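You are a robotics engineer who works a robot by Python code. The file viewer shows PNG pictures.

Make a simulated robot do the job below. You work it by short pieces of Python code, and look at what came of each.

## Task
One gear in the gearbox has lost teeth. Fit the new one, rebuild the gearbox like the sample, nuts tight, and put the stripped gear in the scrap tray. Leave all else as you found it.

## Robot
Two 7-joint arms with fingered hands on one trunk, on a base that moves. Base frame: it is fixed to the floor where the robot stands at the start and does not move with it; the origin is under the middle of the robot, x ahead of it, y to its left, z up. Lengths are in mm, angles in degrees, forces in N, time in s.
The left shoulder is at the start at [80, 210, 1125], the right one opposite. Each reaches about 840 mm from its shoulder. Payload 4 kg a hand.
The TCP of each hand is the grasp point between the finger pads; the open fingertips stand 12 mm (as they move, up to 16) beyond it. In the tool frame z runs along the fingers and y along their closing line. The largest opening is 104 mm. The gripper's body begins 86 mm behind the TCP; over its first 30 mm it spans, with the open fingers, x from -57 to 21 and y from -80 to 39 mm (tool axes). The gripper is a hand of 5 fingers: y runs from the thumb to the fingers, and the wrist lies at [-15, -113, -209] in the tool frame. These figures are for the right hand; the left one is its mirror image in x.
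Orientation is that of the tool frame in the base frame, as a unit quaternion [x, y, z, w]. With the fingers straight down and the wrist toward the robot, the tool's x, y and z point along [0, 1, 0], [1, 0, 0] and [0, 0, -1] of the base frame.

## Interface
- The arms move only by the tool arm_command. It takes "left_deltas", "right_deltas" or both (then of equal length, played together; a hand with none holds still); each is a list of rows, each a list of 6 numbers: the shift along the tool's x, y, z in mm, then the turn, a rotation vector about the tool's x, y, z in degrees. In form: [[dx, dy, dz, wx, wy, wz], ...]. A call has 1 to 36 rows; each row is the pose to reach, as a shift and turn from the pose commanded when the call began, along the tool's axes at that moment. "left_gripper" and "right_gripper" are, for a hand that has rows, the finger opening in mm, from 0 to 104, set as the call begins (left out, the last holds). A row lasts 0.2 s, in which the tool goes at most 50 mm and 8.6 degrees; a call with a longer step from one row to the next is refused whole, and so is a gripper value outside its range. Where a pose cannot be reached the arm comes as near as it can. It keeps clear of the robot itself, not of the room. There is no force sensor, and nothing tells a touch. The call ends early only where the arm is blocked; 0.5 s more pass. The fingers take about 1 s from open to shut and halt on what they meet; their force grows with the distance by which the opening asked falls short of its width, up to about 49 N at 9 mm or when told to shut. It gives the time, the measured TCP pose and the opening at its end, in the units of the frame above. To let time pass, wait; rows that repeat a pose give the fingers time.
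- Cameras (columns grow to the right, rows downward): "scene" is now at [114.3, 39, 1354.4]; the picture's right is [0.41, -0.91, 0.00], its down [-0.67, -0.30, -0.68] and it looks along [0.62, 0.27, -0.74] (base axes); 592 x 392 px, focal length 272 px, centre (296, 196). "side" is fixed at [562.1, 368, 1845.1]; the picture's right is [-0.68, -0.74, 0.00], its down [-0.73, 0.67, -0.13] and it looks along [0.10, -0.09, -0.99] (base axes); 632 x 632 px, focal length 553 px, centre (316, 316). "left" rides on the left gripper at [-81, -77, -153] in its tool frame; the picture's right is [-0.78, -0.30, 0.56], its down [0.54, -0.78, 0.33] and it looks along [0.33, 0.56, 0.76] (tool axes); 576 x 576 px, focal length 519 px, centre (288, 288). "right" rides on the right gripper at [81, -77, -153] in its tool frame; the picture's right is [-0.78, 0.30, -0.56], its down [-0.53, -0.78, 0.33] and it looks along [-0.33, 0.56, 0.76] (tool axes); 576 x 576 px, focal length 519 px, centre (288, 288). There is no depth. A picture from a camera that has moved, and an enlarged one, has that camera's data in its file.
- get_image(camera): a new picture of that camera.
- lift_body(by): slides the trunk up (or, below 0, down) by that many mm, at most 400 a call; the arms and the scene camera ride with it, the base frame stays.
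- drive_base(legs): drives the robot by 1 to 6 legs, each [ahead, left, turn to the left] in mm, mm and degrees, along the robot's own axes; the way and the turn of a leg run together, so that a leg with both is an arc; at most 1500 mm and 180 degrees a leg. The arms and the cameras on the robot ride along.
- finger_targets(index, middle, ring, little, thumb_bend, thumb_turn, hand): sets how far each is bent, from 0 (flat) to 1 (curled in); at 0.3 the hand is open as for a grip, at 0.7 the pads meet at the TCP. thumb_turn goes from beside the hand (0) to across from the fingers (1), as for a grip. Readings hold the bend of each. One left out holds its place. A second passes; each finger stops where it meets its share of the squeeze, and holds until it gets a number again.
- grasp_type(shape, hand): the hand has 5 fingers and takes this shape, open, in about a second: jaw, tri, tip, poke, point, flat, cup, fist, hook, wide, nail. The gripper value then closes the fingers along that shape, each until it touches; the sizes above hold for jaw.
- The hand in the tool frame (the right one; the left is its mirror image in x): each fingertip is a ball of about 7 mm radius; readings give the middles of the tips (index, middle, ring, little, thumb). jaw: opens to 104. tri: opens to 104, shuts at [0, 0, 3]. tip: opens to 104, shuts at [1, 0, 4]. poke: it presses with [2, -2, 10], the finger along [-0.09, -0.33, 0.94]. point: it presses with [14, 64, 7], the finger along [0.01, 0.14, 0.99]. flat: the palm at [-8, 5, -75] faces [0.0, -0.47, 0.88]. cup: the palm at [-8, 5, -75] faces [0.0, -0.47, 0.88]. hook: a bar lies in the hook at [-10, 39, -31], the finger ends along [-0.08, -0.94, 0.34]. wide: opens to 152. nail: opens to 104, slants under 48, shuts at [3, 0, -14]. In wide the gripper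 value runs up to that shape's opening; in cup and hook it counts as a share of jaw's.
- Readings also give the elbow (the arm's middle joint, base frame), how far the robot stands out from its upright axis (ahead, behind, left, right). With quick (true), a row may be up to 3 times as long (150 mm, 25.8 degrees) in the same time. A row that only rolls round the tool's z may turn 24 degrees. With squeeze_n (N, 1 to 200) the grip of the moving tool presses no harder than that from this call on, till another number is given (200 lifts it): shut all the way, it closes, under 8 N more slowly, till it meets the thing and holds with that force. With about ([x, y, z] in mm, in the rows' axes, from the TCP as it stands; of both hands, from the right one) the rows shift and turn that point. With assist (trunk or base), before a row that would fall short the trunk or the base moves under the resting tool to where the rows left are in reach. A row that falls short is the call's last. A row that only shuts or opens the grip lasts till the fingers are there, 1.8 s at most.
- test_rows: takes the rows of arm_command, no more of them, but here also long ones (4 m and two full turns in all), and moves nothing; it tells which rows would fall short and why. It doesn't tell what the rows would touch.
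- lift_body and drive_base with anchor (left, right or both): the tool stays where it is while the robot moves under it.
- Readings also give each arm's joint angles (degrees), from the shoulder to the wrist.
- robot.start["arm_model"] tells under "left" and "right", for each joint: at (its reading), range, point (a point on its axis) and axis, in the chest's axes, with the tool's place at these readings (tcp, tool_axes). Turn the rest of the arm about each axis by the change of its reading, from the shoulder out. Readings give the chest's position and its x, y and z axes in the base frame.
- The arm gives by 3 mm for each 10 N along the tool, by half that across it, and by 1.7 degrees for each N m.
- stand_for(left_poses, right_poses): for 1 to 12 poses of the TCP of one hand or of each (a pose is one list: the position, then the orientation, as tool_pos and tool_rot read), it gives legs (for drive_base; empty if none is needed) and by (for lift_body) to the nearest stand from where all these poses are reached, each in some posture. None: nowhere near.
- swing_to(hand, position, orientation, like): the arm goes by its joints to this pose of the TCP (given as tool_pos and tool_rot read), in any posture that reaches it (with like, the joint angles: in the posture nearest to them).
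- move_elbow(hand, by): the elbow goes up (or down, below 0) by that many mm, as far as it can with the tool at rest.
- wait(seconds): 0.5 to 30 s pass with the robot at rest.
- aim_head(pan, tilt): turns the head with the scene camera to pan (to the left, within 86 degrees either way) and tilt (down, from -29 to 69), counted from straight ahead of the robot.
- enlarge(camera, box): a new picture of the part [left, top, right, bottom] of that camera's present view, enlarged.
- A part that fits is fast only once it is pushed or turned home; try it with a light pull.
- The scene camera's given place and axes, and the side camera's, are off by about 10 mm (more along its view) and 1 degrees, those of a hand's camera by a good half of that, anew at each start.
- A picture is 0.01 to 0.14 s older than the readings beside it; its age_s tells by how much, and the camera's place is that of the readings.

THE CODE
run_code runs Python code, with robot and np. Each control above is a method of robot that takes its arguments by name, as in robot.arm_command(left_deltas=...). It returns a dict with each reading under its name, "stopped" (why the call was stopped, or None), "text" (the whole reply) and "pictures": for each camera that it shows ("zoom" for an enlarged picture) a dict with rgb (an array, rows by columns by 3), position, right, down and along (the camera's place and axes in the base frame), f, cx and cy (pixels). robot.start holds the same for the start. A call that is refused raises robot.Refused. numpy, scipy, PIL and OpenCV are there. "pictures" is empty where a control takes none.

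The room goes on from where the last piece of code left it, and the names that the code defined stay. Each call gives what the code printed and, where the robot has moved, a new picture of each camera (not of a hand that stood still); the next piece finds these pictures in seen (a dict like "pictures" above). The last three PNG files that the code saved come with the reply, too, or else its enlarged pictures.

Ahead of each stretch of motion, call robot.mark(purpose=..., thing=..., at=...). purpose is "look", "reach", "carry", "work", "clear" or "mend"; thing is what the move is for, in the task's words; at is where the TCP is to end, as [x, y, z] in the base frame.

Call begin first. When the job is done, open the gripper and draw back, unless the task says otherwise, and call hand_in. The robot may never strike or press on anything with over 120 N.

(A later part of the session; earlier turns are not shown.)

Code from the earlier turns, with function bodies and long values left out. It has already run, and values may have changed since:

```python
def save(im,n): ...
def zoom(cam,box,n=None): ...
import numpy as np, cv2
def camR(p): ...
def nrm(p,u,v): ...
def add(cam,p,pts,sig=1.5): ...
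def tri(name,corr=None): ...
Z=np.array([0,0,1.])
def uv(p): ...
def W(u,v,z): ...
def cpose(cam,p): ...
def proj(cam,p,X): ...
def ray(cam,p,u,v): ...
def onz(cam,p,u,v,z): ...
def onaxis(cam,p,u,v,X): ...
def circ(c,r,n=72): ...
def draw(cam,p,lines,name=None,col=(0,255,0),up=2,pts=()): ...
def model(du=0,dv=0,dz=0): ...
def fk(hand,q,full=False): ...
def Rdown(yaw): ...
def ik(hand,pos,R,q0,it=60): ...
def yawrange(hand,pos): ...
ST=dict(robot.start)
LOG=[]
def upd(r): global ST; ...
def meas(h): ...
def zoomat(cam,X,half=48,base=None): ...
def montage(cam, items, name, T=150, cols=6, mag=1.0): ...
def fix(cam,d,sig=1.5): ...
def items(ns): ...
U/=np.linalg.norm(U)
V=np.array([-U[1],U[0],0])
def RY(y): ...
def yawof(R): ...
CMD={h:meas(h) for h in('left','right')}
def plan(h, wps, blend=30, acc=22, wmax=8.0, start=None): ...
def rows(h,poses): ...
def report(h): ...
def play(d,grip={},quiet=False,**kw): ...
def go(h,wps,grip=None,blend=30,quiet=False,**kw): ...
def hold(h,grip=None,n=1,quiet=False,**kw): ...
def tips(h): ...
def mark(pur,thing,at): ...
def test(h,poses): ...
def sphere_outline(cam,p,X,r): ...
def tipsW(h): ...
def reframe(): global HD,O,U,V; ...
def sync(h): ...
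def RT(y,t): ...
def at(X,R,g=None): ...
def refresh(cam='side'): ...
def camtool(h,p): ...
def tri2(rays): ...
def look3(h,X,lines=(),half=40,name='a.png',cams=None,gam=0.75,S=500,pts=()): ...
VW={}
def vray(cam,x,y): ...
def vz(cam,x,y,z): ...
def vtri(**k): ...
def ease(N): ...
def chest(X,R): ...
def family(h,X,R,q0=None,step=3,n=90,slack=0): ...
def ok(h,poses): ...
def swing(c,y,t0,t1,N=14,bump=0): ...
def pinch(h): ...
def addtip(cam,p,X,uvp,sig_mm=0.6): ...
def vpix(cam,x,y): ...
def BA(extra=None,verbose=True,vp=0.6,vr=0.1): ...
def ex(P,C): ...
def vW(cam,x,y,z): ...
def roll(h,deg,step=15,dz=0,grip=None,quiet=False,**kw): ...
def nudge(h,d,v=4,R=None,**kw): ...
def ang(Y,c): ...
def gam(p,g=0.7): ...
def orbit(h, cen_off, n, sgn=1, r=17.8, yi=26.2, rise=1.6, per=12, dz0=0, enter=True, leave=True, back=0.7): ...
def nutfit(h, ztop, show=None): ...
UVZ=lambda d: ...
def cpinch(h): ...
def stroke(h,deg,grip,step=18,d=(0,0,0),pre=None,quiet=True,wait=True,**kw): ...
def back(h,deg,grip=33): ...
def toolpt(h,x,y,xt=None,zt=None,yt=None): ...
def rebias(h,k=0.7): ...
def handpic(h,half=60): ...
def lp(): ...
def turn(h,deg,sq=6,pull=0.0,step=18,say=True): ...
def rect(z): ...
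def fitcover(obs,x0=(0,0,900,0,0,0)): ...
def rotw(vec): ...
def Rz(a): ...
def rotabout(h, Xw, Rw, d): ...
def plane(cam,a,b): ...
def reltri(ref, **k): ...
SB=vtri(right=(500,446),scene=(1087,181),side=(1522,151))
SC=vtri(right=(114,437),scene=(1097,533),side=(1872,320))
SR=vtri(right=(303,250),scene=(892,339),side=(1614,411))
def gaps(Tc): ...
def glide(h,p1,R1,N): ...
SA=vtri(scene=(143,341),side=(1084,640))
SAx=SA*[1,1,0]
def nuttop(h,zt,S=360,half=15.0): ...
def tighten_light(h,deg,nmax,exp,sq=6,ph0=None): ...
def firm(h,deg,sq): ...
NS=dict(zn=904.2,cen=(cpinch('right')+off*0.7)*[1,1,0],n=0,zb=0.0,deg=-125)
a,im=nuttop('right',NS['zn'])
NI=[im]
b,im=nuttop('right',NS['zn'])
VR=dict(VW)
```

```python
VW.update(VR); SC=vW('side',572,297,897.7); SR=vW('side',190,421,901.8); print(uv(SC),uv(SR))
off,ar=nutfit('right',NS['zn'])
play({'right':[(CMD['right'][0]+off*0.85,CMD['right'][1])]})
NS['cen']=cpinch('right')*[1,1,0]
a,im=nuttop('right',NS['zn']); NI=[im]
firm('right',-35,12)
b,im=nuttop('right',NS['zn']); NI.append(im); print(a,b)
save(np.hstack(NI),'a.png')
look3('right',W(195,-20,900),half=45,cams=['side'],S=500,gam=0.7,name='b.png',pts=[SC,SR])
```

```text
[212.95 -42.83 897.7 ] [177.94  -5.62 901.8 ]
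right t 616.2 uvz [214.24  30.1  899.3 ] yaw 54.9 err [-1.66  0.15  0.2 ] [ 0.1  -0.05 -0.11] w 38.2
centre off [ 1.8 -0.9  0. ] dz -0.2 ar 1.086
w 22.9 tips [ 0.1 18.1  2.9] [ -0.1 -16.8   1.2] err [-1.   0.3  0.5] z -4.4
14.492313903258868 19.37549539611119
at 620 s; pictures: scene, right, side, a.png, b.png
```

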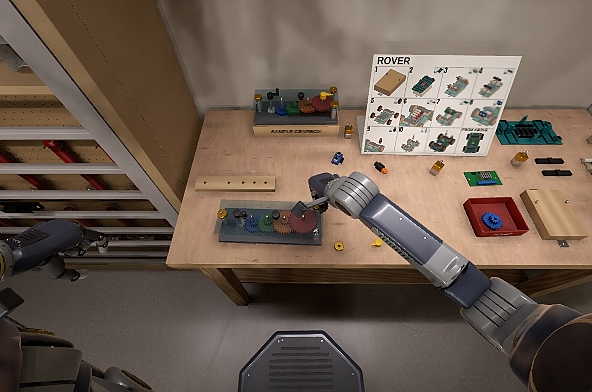

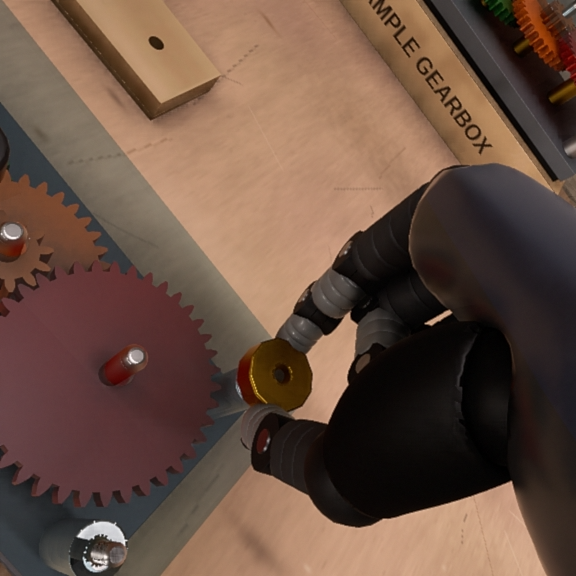

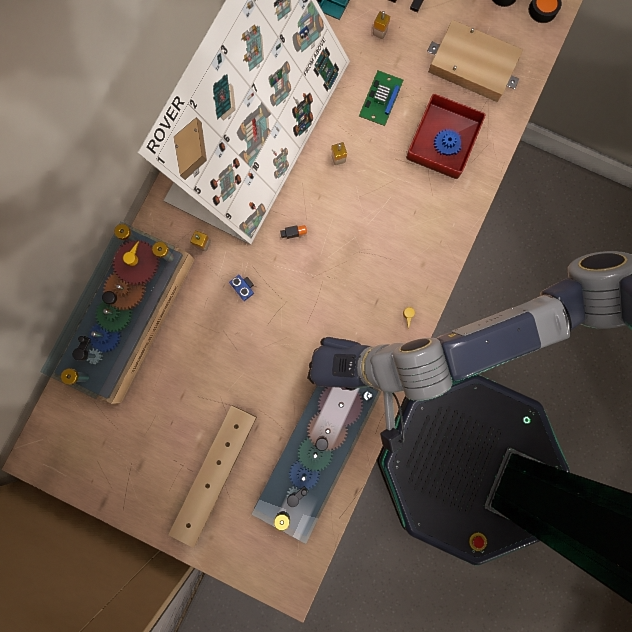

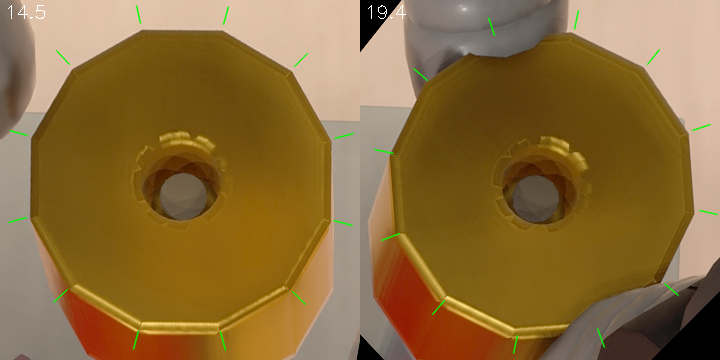

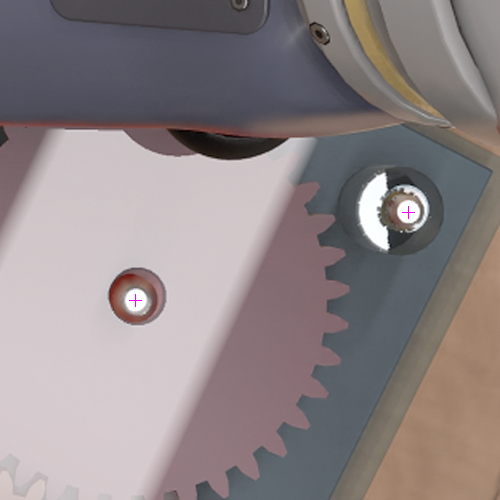

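```python
NI=[im]
for k in range(2):
    stroke('right',-32,None,step=10,wait=False)
    t_=tips('right'); b,im=nuttop('right',NS['zn']); NI.append(im); print(b,t_[0],t_[2],UVZ(meas('right')[0]-CMD['right'][0]).round(1))
    if abs(t_[2,0])>3: break
save(np.hstack(NI),'a.png')
look3('right',W(195,-20,900),half=45,cams=['side'],S=500,gam=0.7,name='b.png',pts=[SC,SR])
```

```text
19.586852689192447 [-0.5 16.7  3.6] [  0.3 -16.4   1.3] [-1.8  0.3  0.6]
24.7182082328317 [ 0.7 14.6  2.9] [ -1.6 -15.9   1.9] [-2.   0.7 -0.1]
at 622 s; pictures: scene, right, side, a.png, b.png
```

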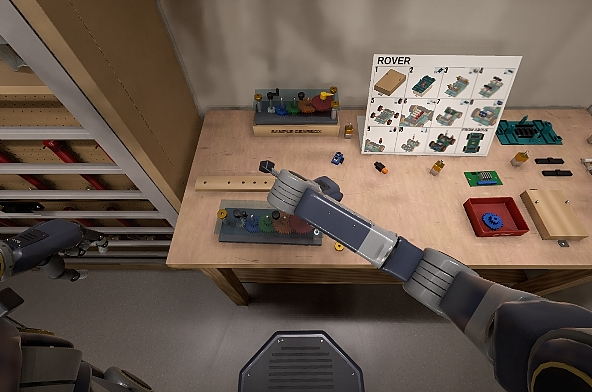

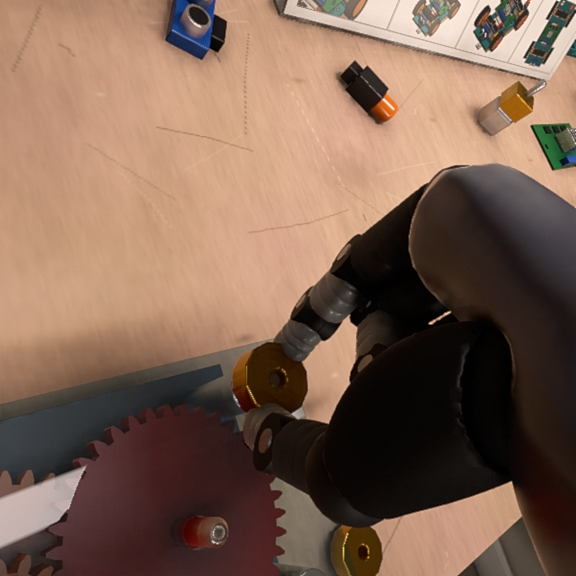

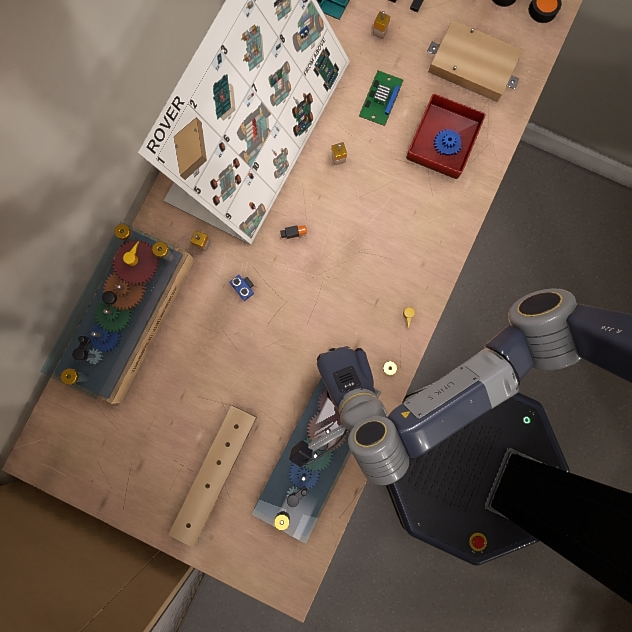

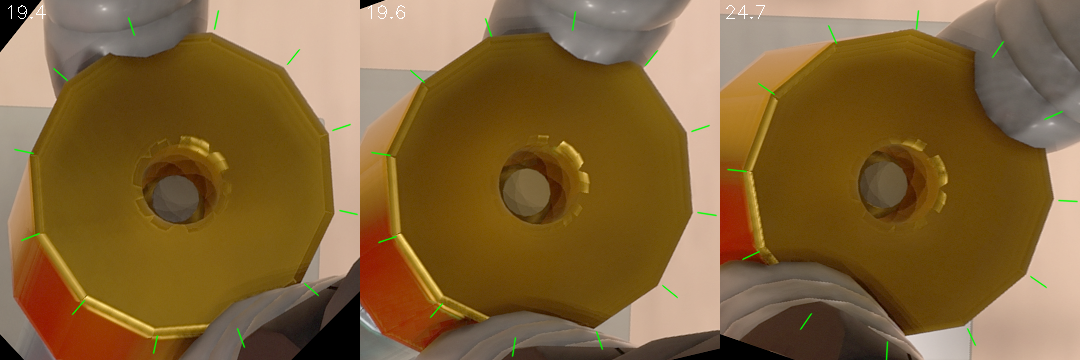

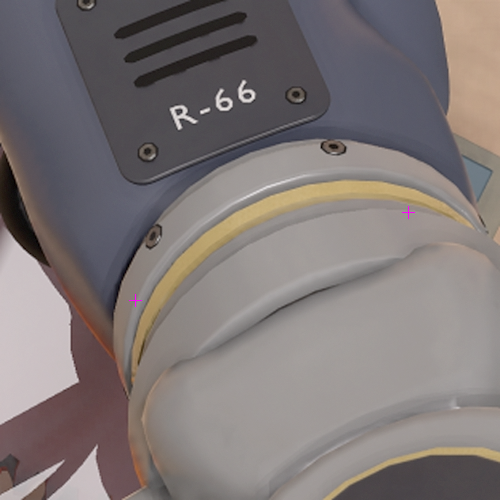

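```python
NS['zb']=-1.5
back('right',165,grip=36)
def centre(h,dzt=-5.3):
    off,ar=nutfit(h,NS['zn']); dz=NS['zn']+dzt-pinch(h)[2]
    print('centre off',UVZ(off).round(1),'dz %.1f'%dz,'ar %.3f'%ar)
    pre=off*0.8+Z*dz*0.6
    if np.linalg.norm(pre)>0.8 and np.linalg.norm(off)<7: play({h:[(CMD[h][0]+pre,CMD[h][1])]},quiet=True)
    NS['cen']=cpinch(h)*[1,1,0]
def steps(h,sq,n,deg=-40):
    a,im=nuttop(h,NS['zn']); NI=[im]
    for k in range(n):
        stroke(h,deg,0 if k==0 else None,step=12,wait=(k==0),**(dict(squeeze_n=sq) if k==0 else {}))
        t_=tips(h); b,im=nuttop(h,NS['zn']); NI.append(im); lag=(b-a-deg+8)%30-8
        print('phase %.1f -> %.1f lag(mod 30) %.1f'%(a,b,lag),t_[0],t_[2],UVZ(meas(h)[0]-CMD[h][0]).round(1),'z %.1f'%(pinch(h)[2]-NS['zn'])); a=b
        if abs(t_[2,0])>3 or t_[0,1]-t_[2,1]<31.5: break
    save(np.hstack(NI[-5:]),'a.png')
centre('right'); steps('right',6,4)
```

```text
centre off [ 5.2 -4.2  0. ] dz -0.6 ar 1.084
phase 24.0 -> 16.6 lag(mod 30) 2.6 [ 0.9 15.2  2.7] [  3.  -12.3   2.8] [-2.9 -2.3  0.5] z -5.4
at 628 s; pictures: scene, right, side, a.png
```

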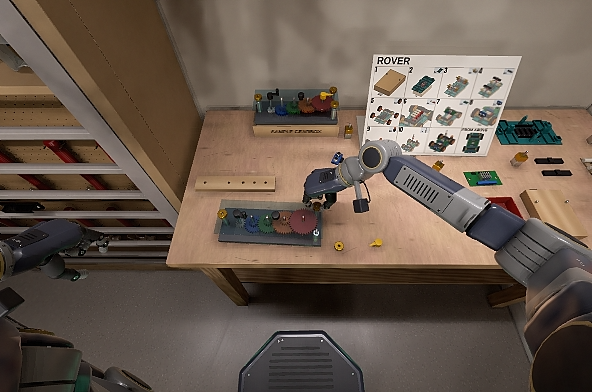

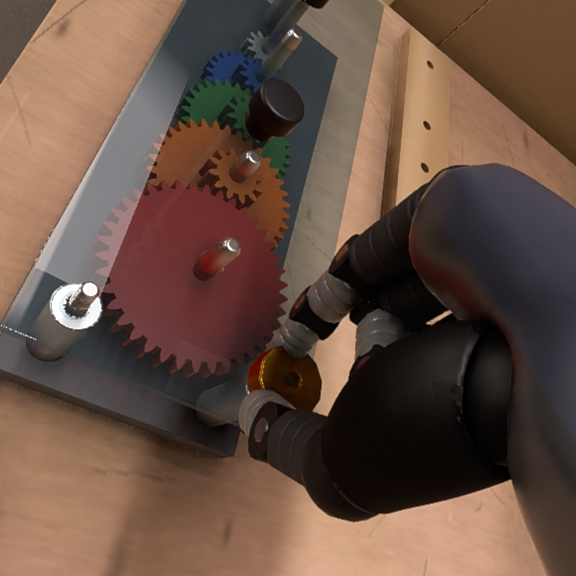

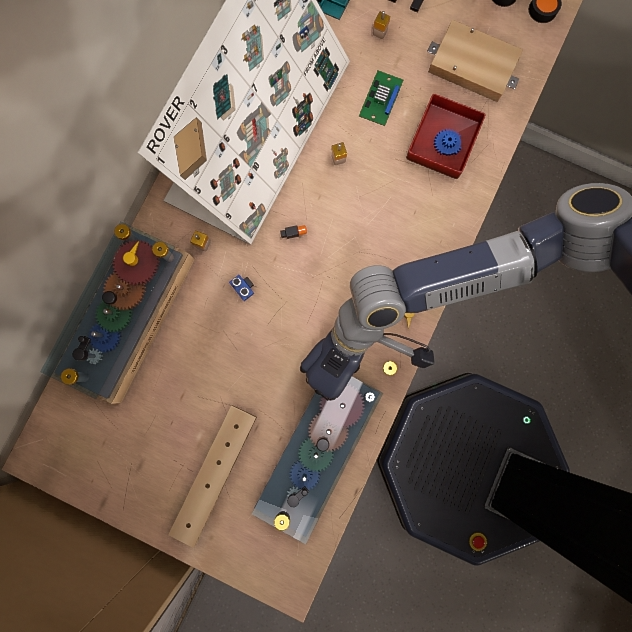

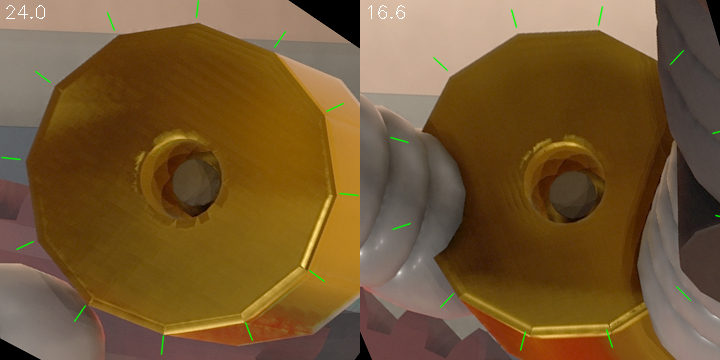

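```python
T=tipsW('right'); print([uv(t_) for t_ in T],uv(pinch('right')),uv(cpinch('right')))
look3('right',pinch('right'),half=30,cams=['right','scene'],S=700,gam=0.55,pts=[T[0],T[2]])
look3('right',W(195,-20,900),half=45,cams=['side'],S=500,gam=0.7,name='b.png',pts=[SC,SR])
look3('right',pinch('right'),half=30,cams=['right','scene'],S=700,gam=0.55,pts=[T[0],T[2]])
```

```text
[array([201.6 ,  25.62, 895.8 ]), array([219.78,  33.22, 956.1 ]), array([228.46,  19.33, 895.7 ])] [217.36  23.48 895.  ] [220.28  25.73 894.54]
at 628 s; pictures: b.png, a.png
```

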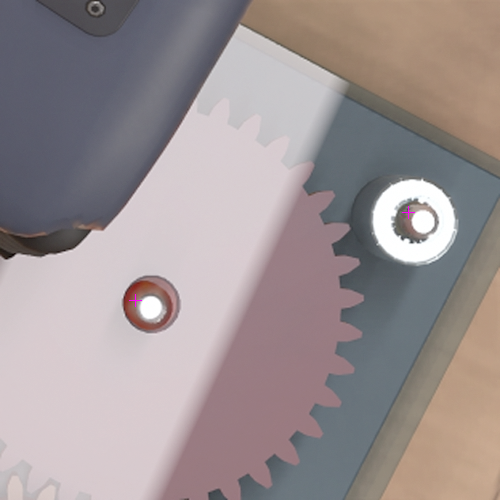

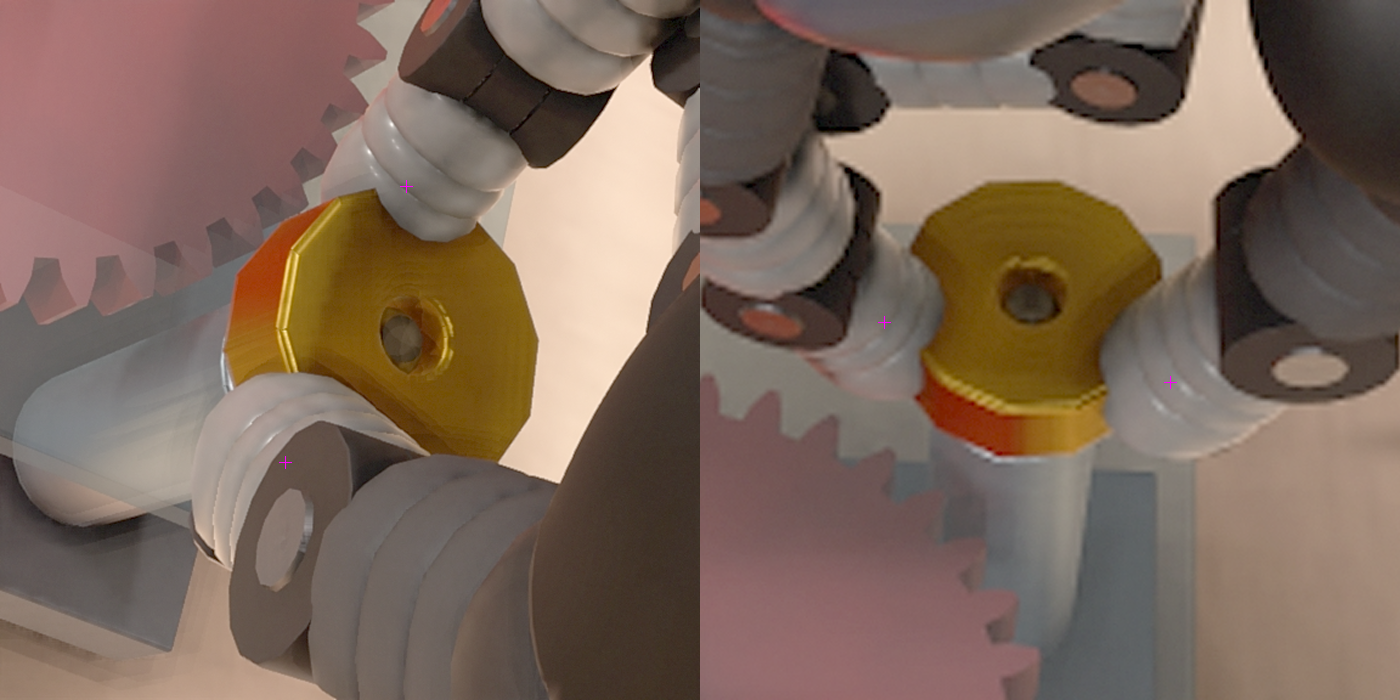

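```python
print(ST['right_gripper_width'],ST['right_bend'],[ (l['time_s'],l['right_gripper_width']) for l in LOG[-8:]])
hold('right',36)
off,ar=nutfit('right',NS['zn'],show='c.png'); print(UVZ(off),ar,uv(pinch('right')),uv(cpinch('right')))
look3('right',pinch('right'),half=30,cams=['right','scene'],S=700,gam=0.55,lines=[circ(pinch('right')*[1,1,0]+Z*900.3,12.1)])
```

```text
20.0 [0.64, 1.0, 1.0, 1.0, 0.63, 1.0] [(616.2, 38.2), (616.9, 35.8), (619.6, 22.9), (620.7, 22.4), (621.8, 21.1), (625.1, 36.9), (625.8, 36.9), (628.3, 20.0)]
right t 629.6 uvz [219.09  27.67 897.6 ] yaw 80.8 err [-0.59  1.24 -0.44] [ 0.33 -0.09 -0.16] w 38.1
[-3.37 -0.85  0.  ] 1.0882466969533935 [219.69  26.99 894.1 ] [220.28  25.73 894.54]
at 630 s; pictures: scene, right, side, c.png, a.png
```

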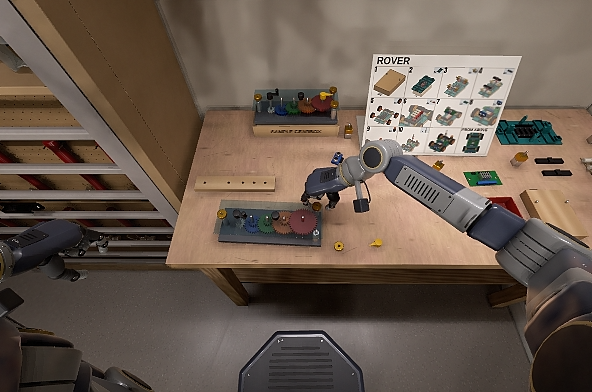

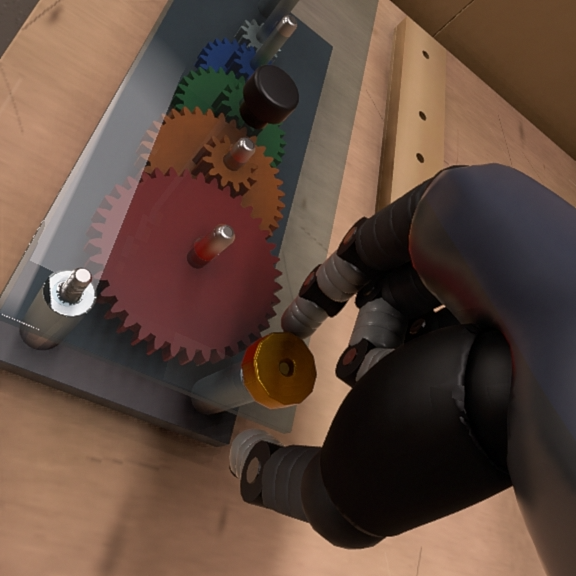

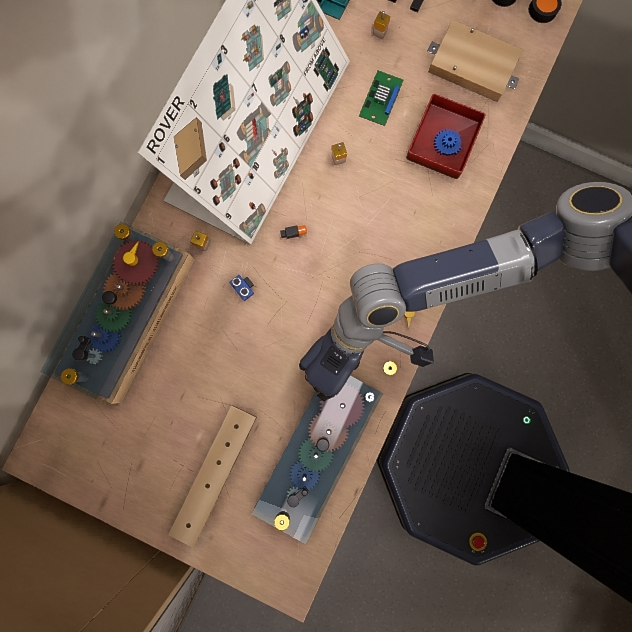

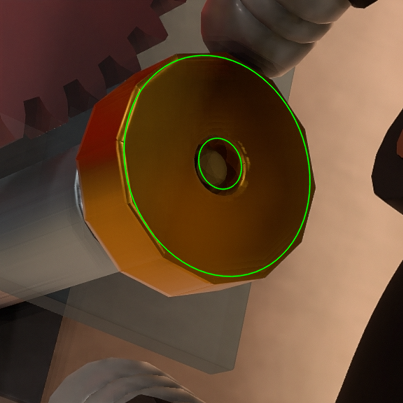

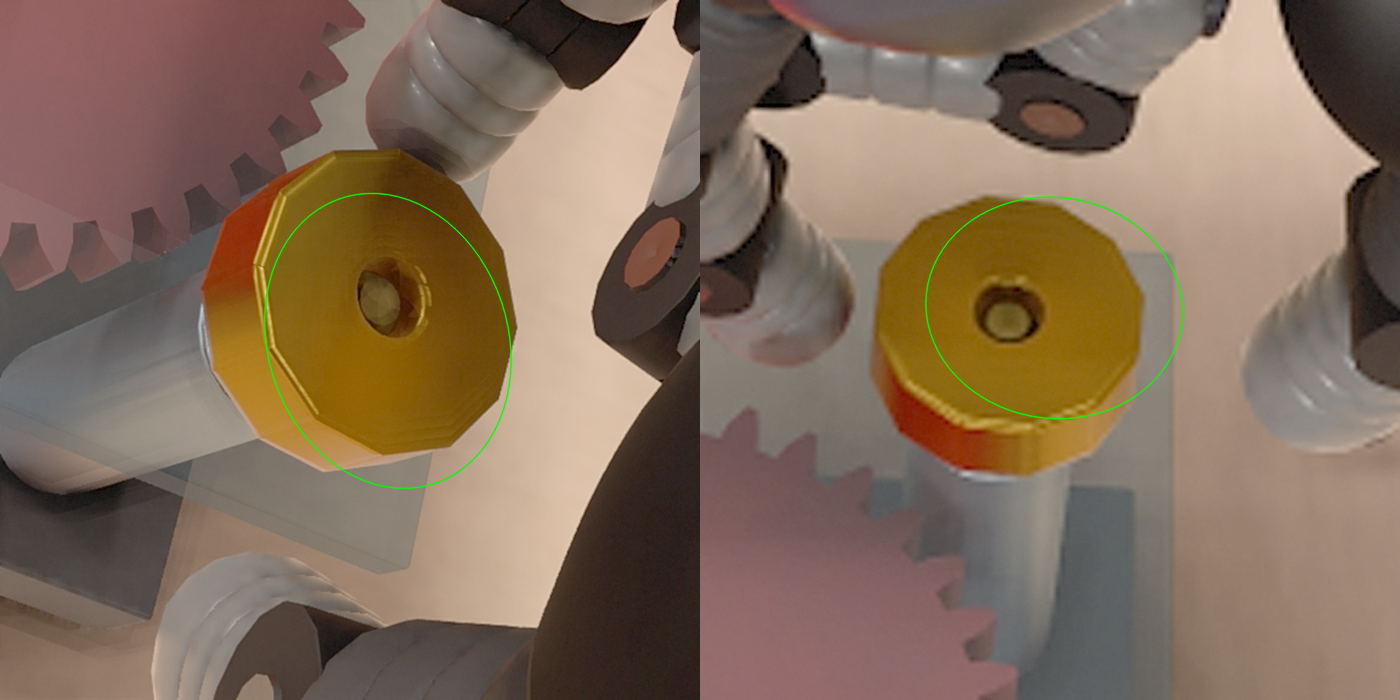

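```python
play({'right':[(CMD['right'][0]-U*3.2-V*0.5+Z*0.8,CMD['right'][1])]})
off,ar=nutfit('right',NS['zn']); print(UVZ(off),ar,uv(pinch('right')))
NS['cen']=cpinch('right')*[1,1,0]
if np.linalg.norm(off)<2: steps('right',6,3)
```

```text
right t 630.3 uvz [216.    26.08 898.5 ] yaw 80.7 err [-0.48  0.15 -0.34] [ 0.33 -0.09 -0.27] w 36.5
[-0.2   0.79  0.  ] 1.0893726090336167 [216.6  25.4 895. ]
phase 8.1 -> 3.0 lag(mod 30) 4.9 [ 0.6 15.5  4.9] [ -1.1 -13.9   3.1] [-1.8 -0.   0.8] z -4.3
at 634 s; pictures: scene, right, side, a.png
```

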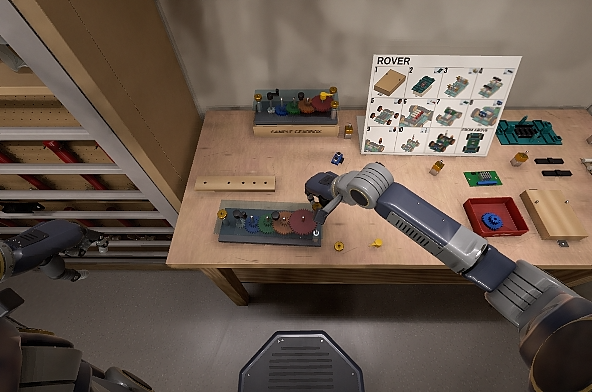

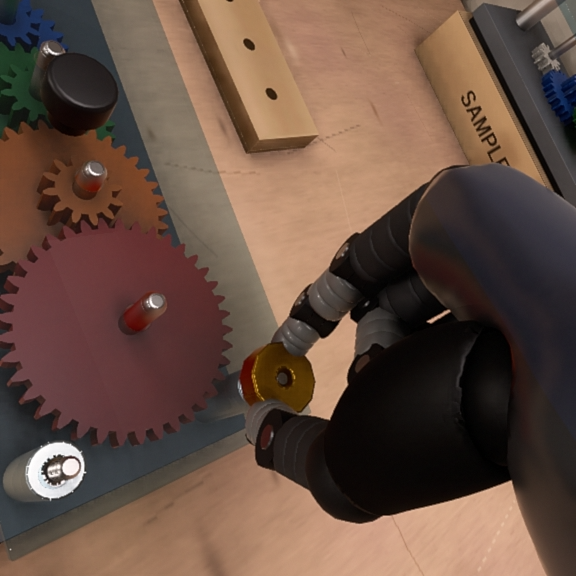

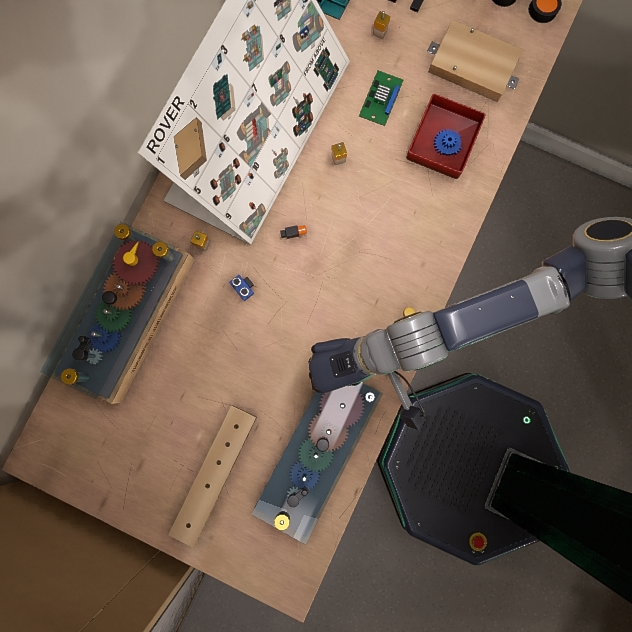

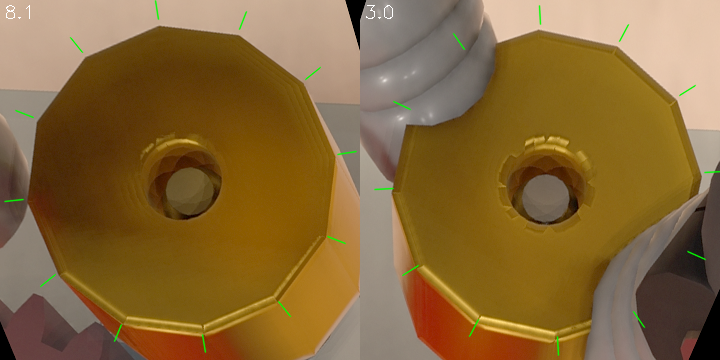

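```python
def more(h,n,deg=-28,lim=3.0,**kw):
    a,im=nuttop(h,NS['zn']); NI=[im]
    for k in range(n):
        stroke(h,deg,0 if (kw and k==0) else None,step=10,wait=bool(kw and k==0),**(kw if k==0 else {}))
        t_=tips(h); b,im=nuttop(h,NS['zn']); NI.append(im); lag=(b-a-deg+8)%30-8
        print('yaw %.0f phase %.1f -> %.1f lag(mod 30) %.1f'%(yawof(CMD[h][1]),a,b,lag),t_[0],t_[2],UVZ(meas(h)[0]-CMD[h][0]).round(1),'z %.1f'%(pinch(h)[2]-NS['zn'])); a=b
        if abs(t_[2,0])>lim or t_[0,1]-t_[2,1]<25 or lag>9: break
    save(np.hstack(NI[-5:]),'a.png')
more('right',4,-20)
```

```text
yaw 21 phase 3.1 -> 6.9 lag(mod 30) -6.2 [ 0.1 14.1  3.3] [ -1.9 -13.9   2.8] [-0.1  0.7  0.2] z -4.9
yaw 1 phase 6.9 -> 29.6 lag(mod 30) 12.7 [-0.1 14.2  3. ] [ -1.  -13.8   3.9] [-1.5  0.9  0.7] z -4.4
at 637 s; pictures: scene, right, side, a.png
```

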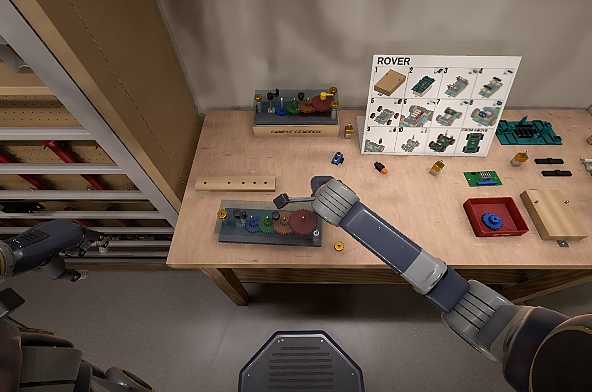

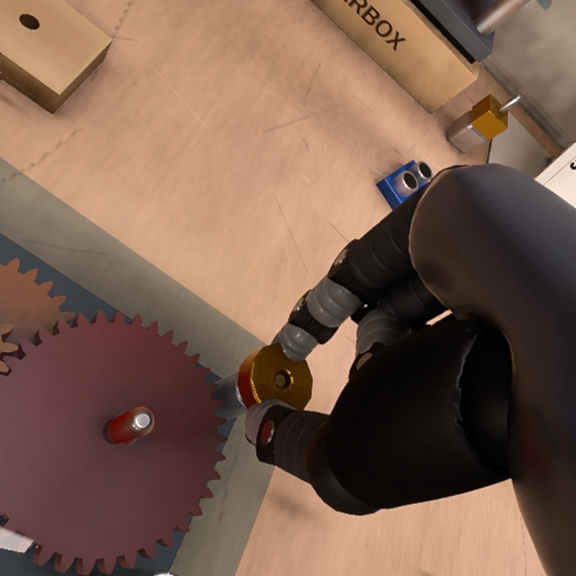

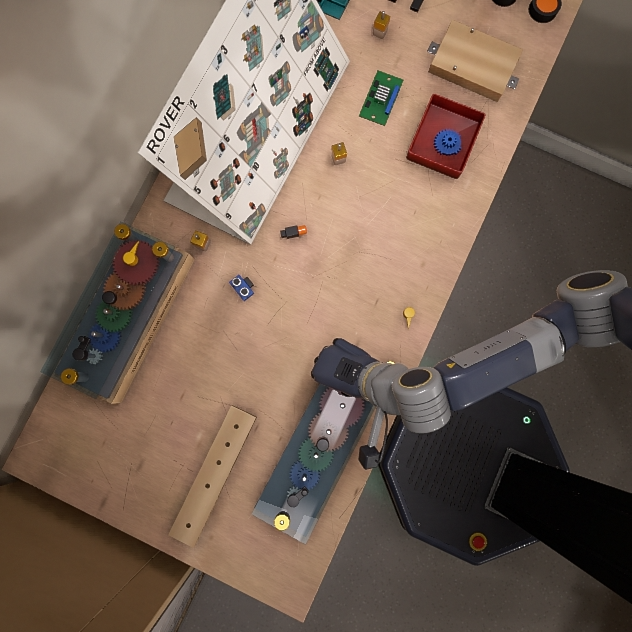

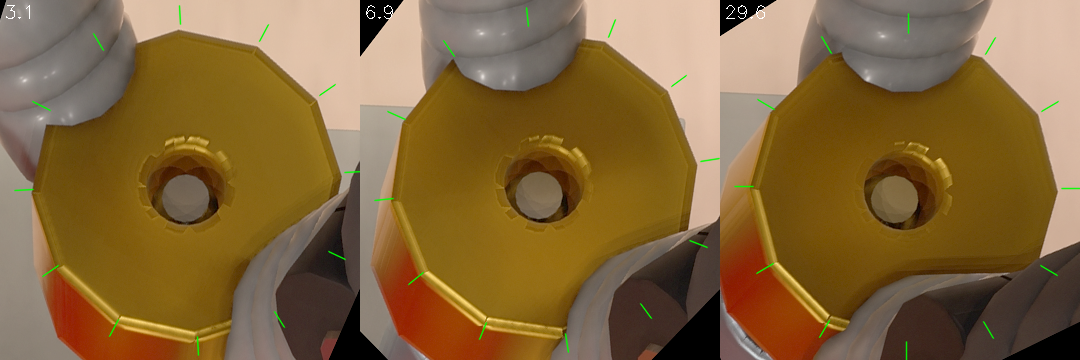

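```python
a,im=nuttop('right',NS['zn']); NI=[im]
for k in range(2):
    stroke('right',-22,None,step=10,wait=False)
    t_=tips('right'); b,im=nuttop('right',NS['zn']); NI.append(im)
    print('yaw %.0f phase %.1f -> %.1f'%(yawof(CMD['right'][1]),a,b),t_[0],t_[2],UVZ(meas('right')[0]-CMD['right'][0]).round(1)); a=b
    if abs(t_[2,0])>3: break
save(np.hstack(NI),'a.png')
```

```text
yaw -21 phase 29.6 -> 7.7 [-0.1 14.2  3. ] [ -1.  -13.8   3.9] [-1.5  0.7  0.6]
yaw -43 phase 7.7 -> 12.2 [ 0.6 13.2  4.2] [ -3.7 -12.3   2.4] [ 0.2 -2.4  0.2]
at 639 s; pictures: scene, right, side, a.png
```

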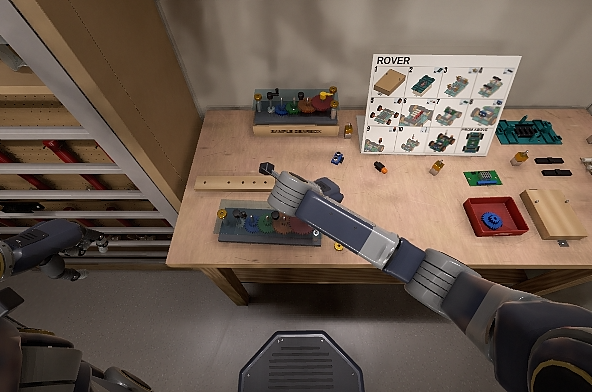

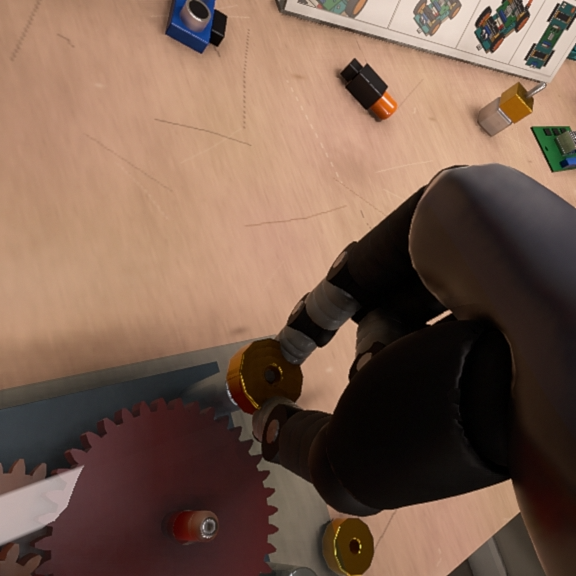

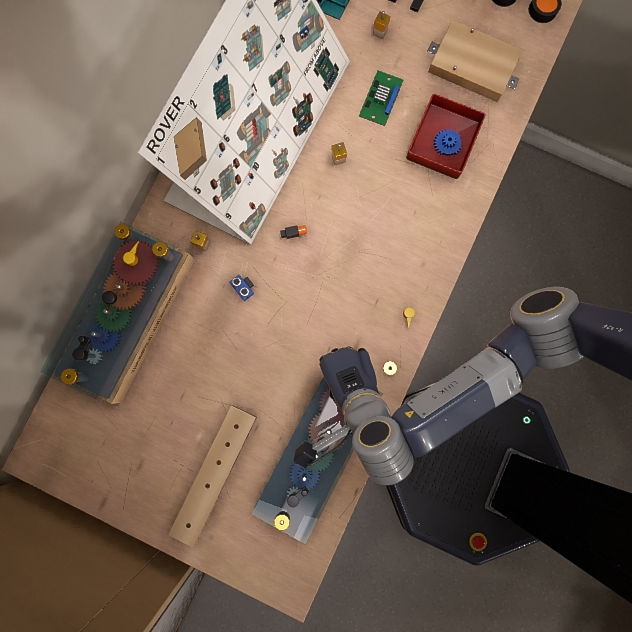

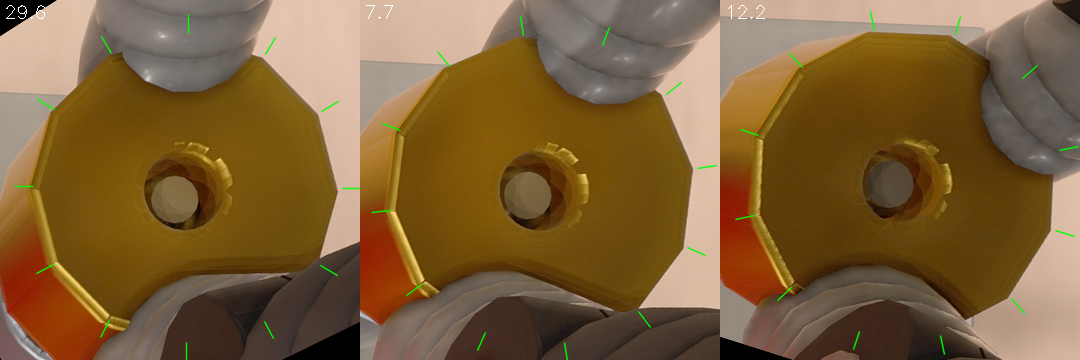

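```python
NS['zb']=-0.8; NS['cen']=W(217.0,26.0,0)*[1,1,0]
stroke('right',143,36,step=18,d=(NS['cen']-cpinch('right'))*[1,1,0]+Z*(NS['zn']-4.8-cpinch('right')[2]))
off,ar=nutfit('right',NS['zn']); print(UVZ(off),ar,uv(pinch('right')),uv(cpinch('right')))
def grab_steps(h,sq,n,deg,lim=3.5):
    off,ar=nutfit(h,NS['zn'])
    if np.linalg.norm(off)>5 or not 0.98<ar<1.2: print('bad',UVZ(off),ar); return
    a,im=nuttop(h,NS['zn']); NI=[im]
    for k in range(n):
        if k==0: stroke(h,deg,0,step=12,pre=off*0.6 if np.linalg.norm(off)>1.5 else None,d=off*0.3,squeeze_n=sq)
        else: stroke(h,deg,None,step=12,wait=False)
        t_=tips(h); b,im=nuttop(h,NS['zn']); NI.append(im); lag=(b-a-deg+10)%30-10; o2,_=nutfit(h,NS['zn'])
        print('yaw %.0f phase %.1f -> %.1f lag(mod 30) %.1f'%(yawof(CMD[h][1]),a,b,lag),t_[0],t_[2],'err',UVZ(meas(h)[0]-CMD[h][0]).round(1),'z %.1f'%(pinch(h)[2]-NS['zn']),'nut in tool',(CMD[h][1].T@o2)[:2].round(1)); a=b
        if abs(t_[2,0]-t_[0,0])>lim or t_[0,1]-t_[2,1]<24: break
    save(np.hstack(NI[-5:]),'a.png')
grab_steps('right',6,4,-35)
```

```text
[ 4.17 -8.74  0.  ] 1.0812869309177096 [213.93  28.45 894.7 ] [217.   26.  895.6]
bad [ 4.18 -8.74  0.  ] 1.0819442984726226
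at 643 s; pictures: scene, right, side, 1823_zoom.png, 1825_zoom.png
```

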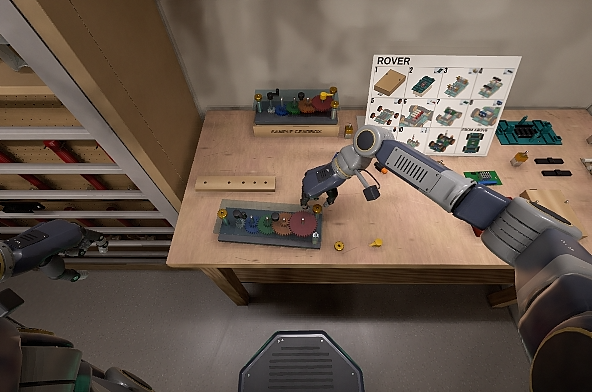

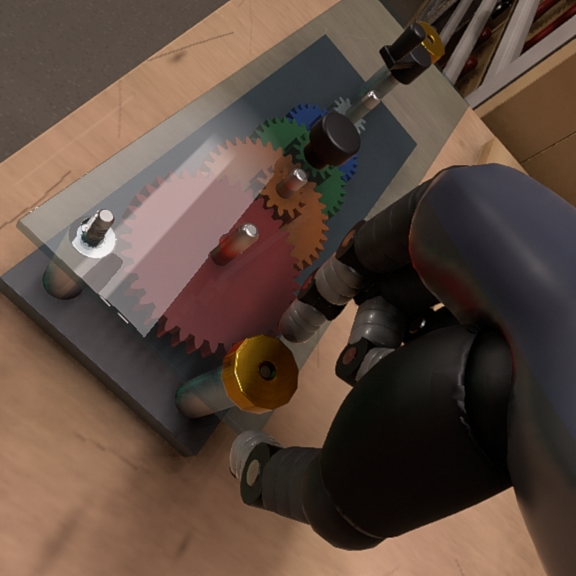

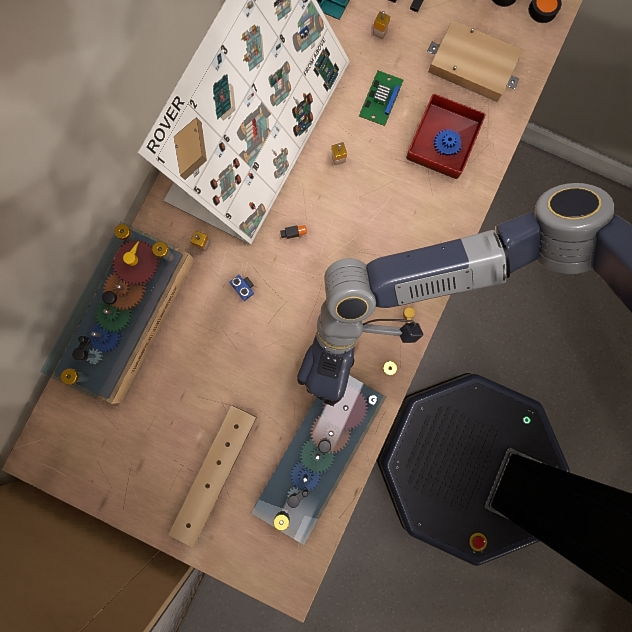

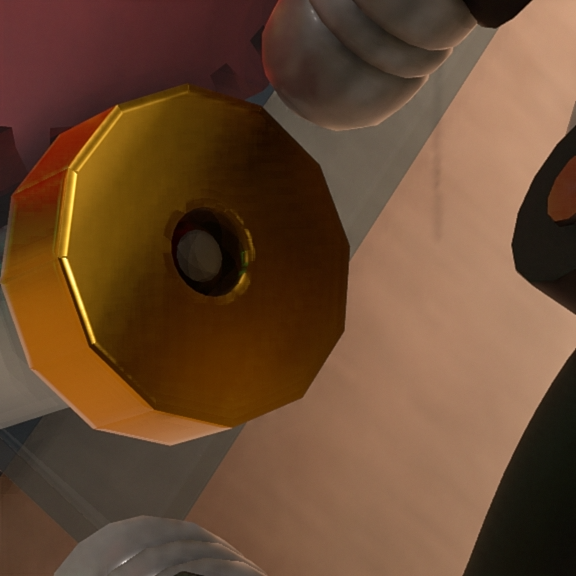

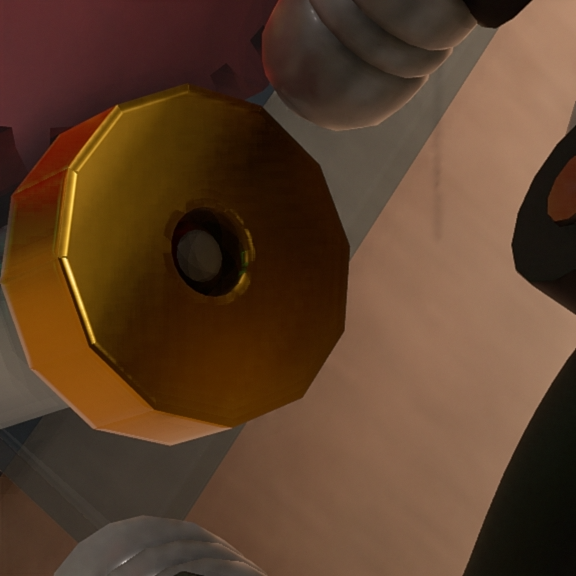

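```python
NP=(pinch('right')+off)*[1,1,0]
NS['cen']=NP+U*0.5; R0=CMD['right'][1]
play({'right':[(at(cpinch('right')*[1,1,0]*0.4+NS['cen']*0.6+Z*897.2,R0),R0),(at(NS['cen']+Z*897.0,R0),R0)]})
off,ar=nutfit('right',NS['zn']); print(UVZ(off),ar,uv(pinch('right')),uv(cpinch('right')))
grab_steps('right',6,3,-35)
look3('right',W(195,-30,900),half=45,cams=['side'],S=500,gam=0.7,name='b.png',pts=[SC,SR])
```

```text
right t 644.1 uvz [216.91  22.08 899.6 ] yaw 100.0 err [-1.15  2.16 -0.9 ] [-0.13 -0.1  -0.01] w 37.9
[-0.1  -1.95  0.  ] 1.103251399798824 [217.71  21.6  896.1 ] [218.85  19.45 897.  ]
yaw 65 phase 10.3 -> 10.4 lag(mod 30) 5.0 [ 0.1 19.9  3.4] [  0.  -15.6   1.8] err [-0.1  1.6  1.2] z -2.2 nut in tool [ 3.4 -0.8]
yaw 30 phase 10.4 -> 10.4 lag(mod 30) 5.0 [ 1.2 17.9  2.1] [ -3.2 -15.8   1.8] err [1.6 3.1 0.3] z -3.1 nut in tool [ 5.4 -2.6]
at 647 s; pictures: scene, right, side, a.png, b.png
```

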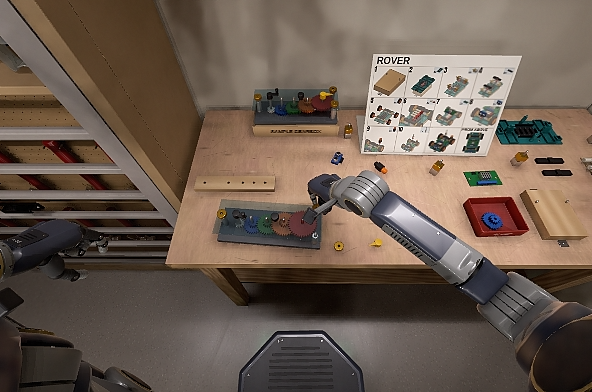

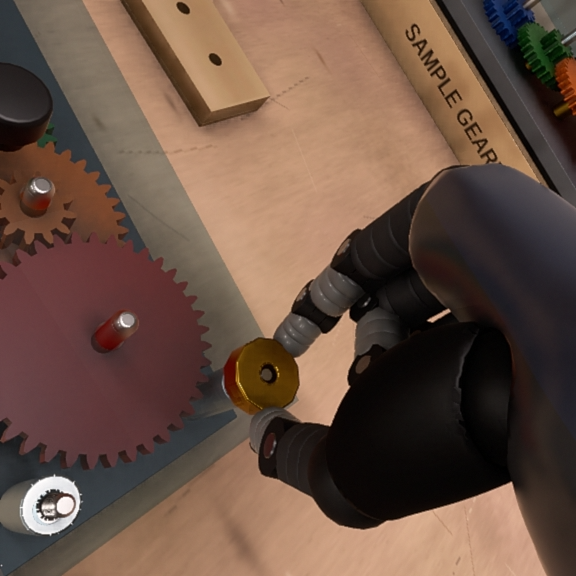

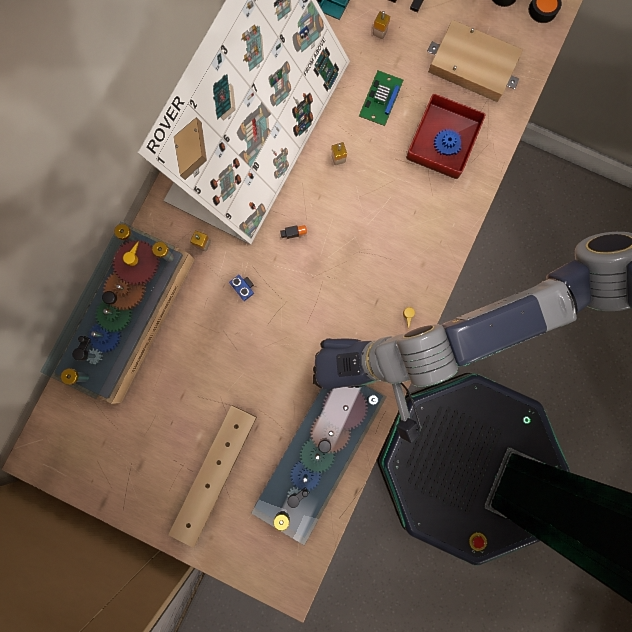

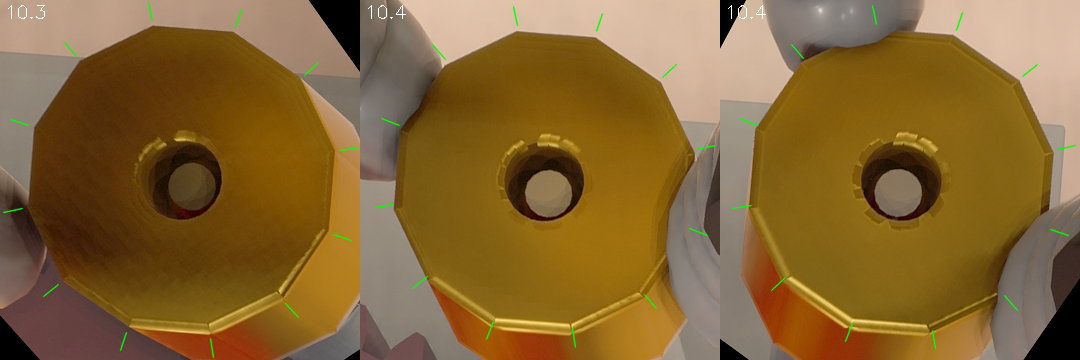

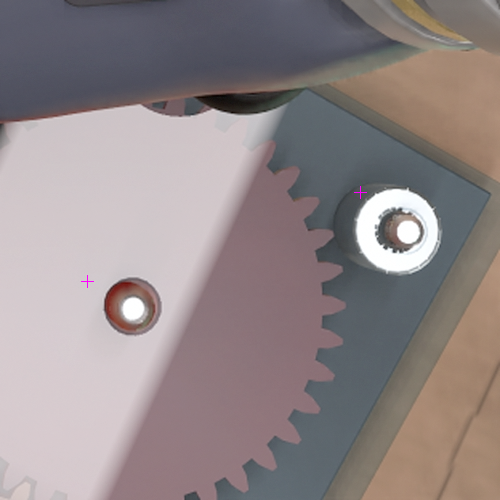

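```python
import inspect
print(NS)
print(uv(pinch('right')), uv(cpinch('right')))
```

```text
{'zn': 900.4, 'cen': array([559.71, 324.76,   0.  ]), 'n': 8, 'zb': -0.8, 'deg': -1685}
[220.4   22.03 897.29] [218.82  18.86 897.  ]
at 647 s; pictures: none, as the robot has not moved
```

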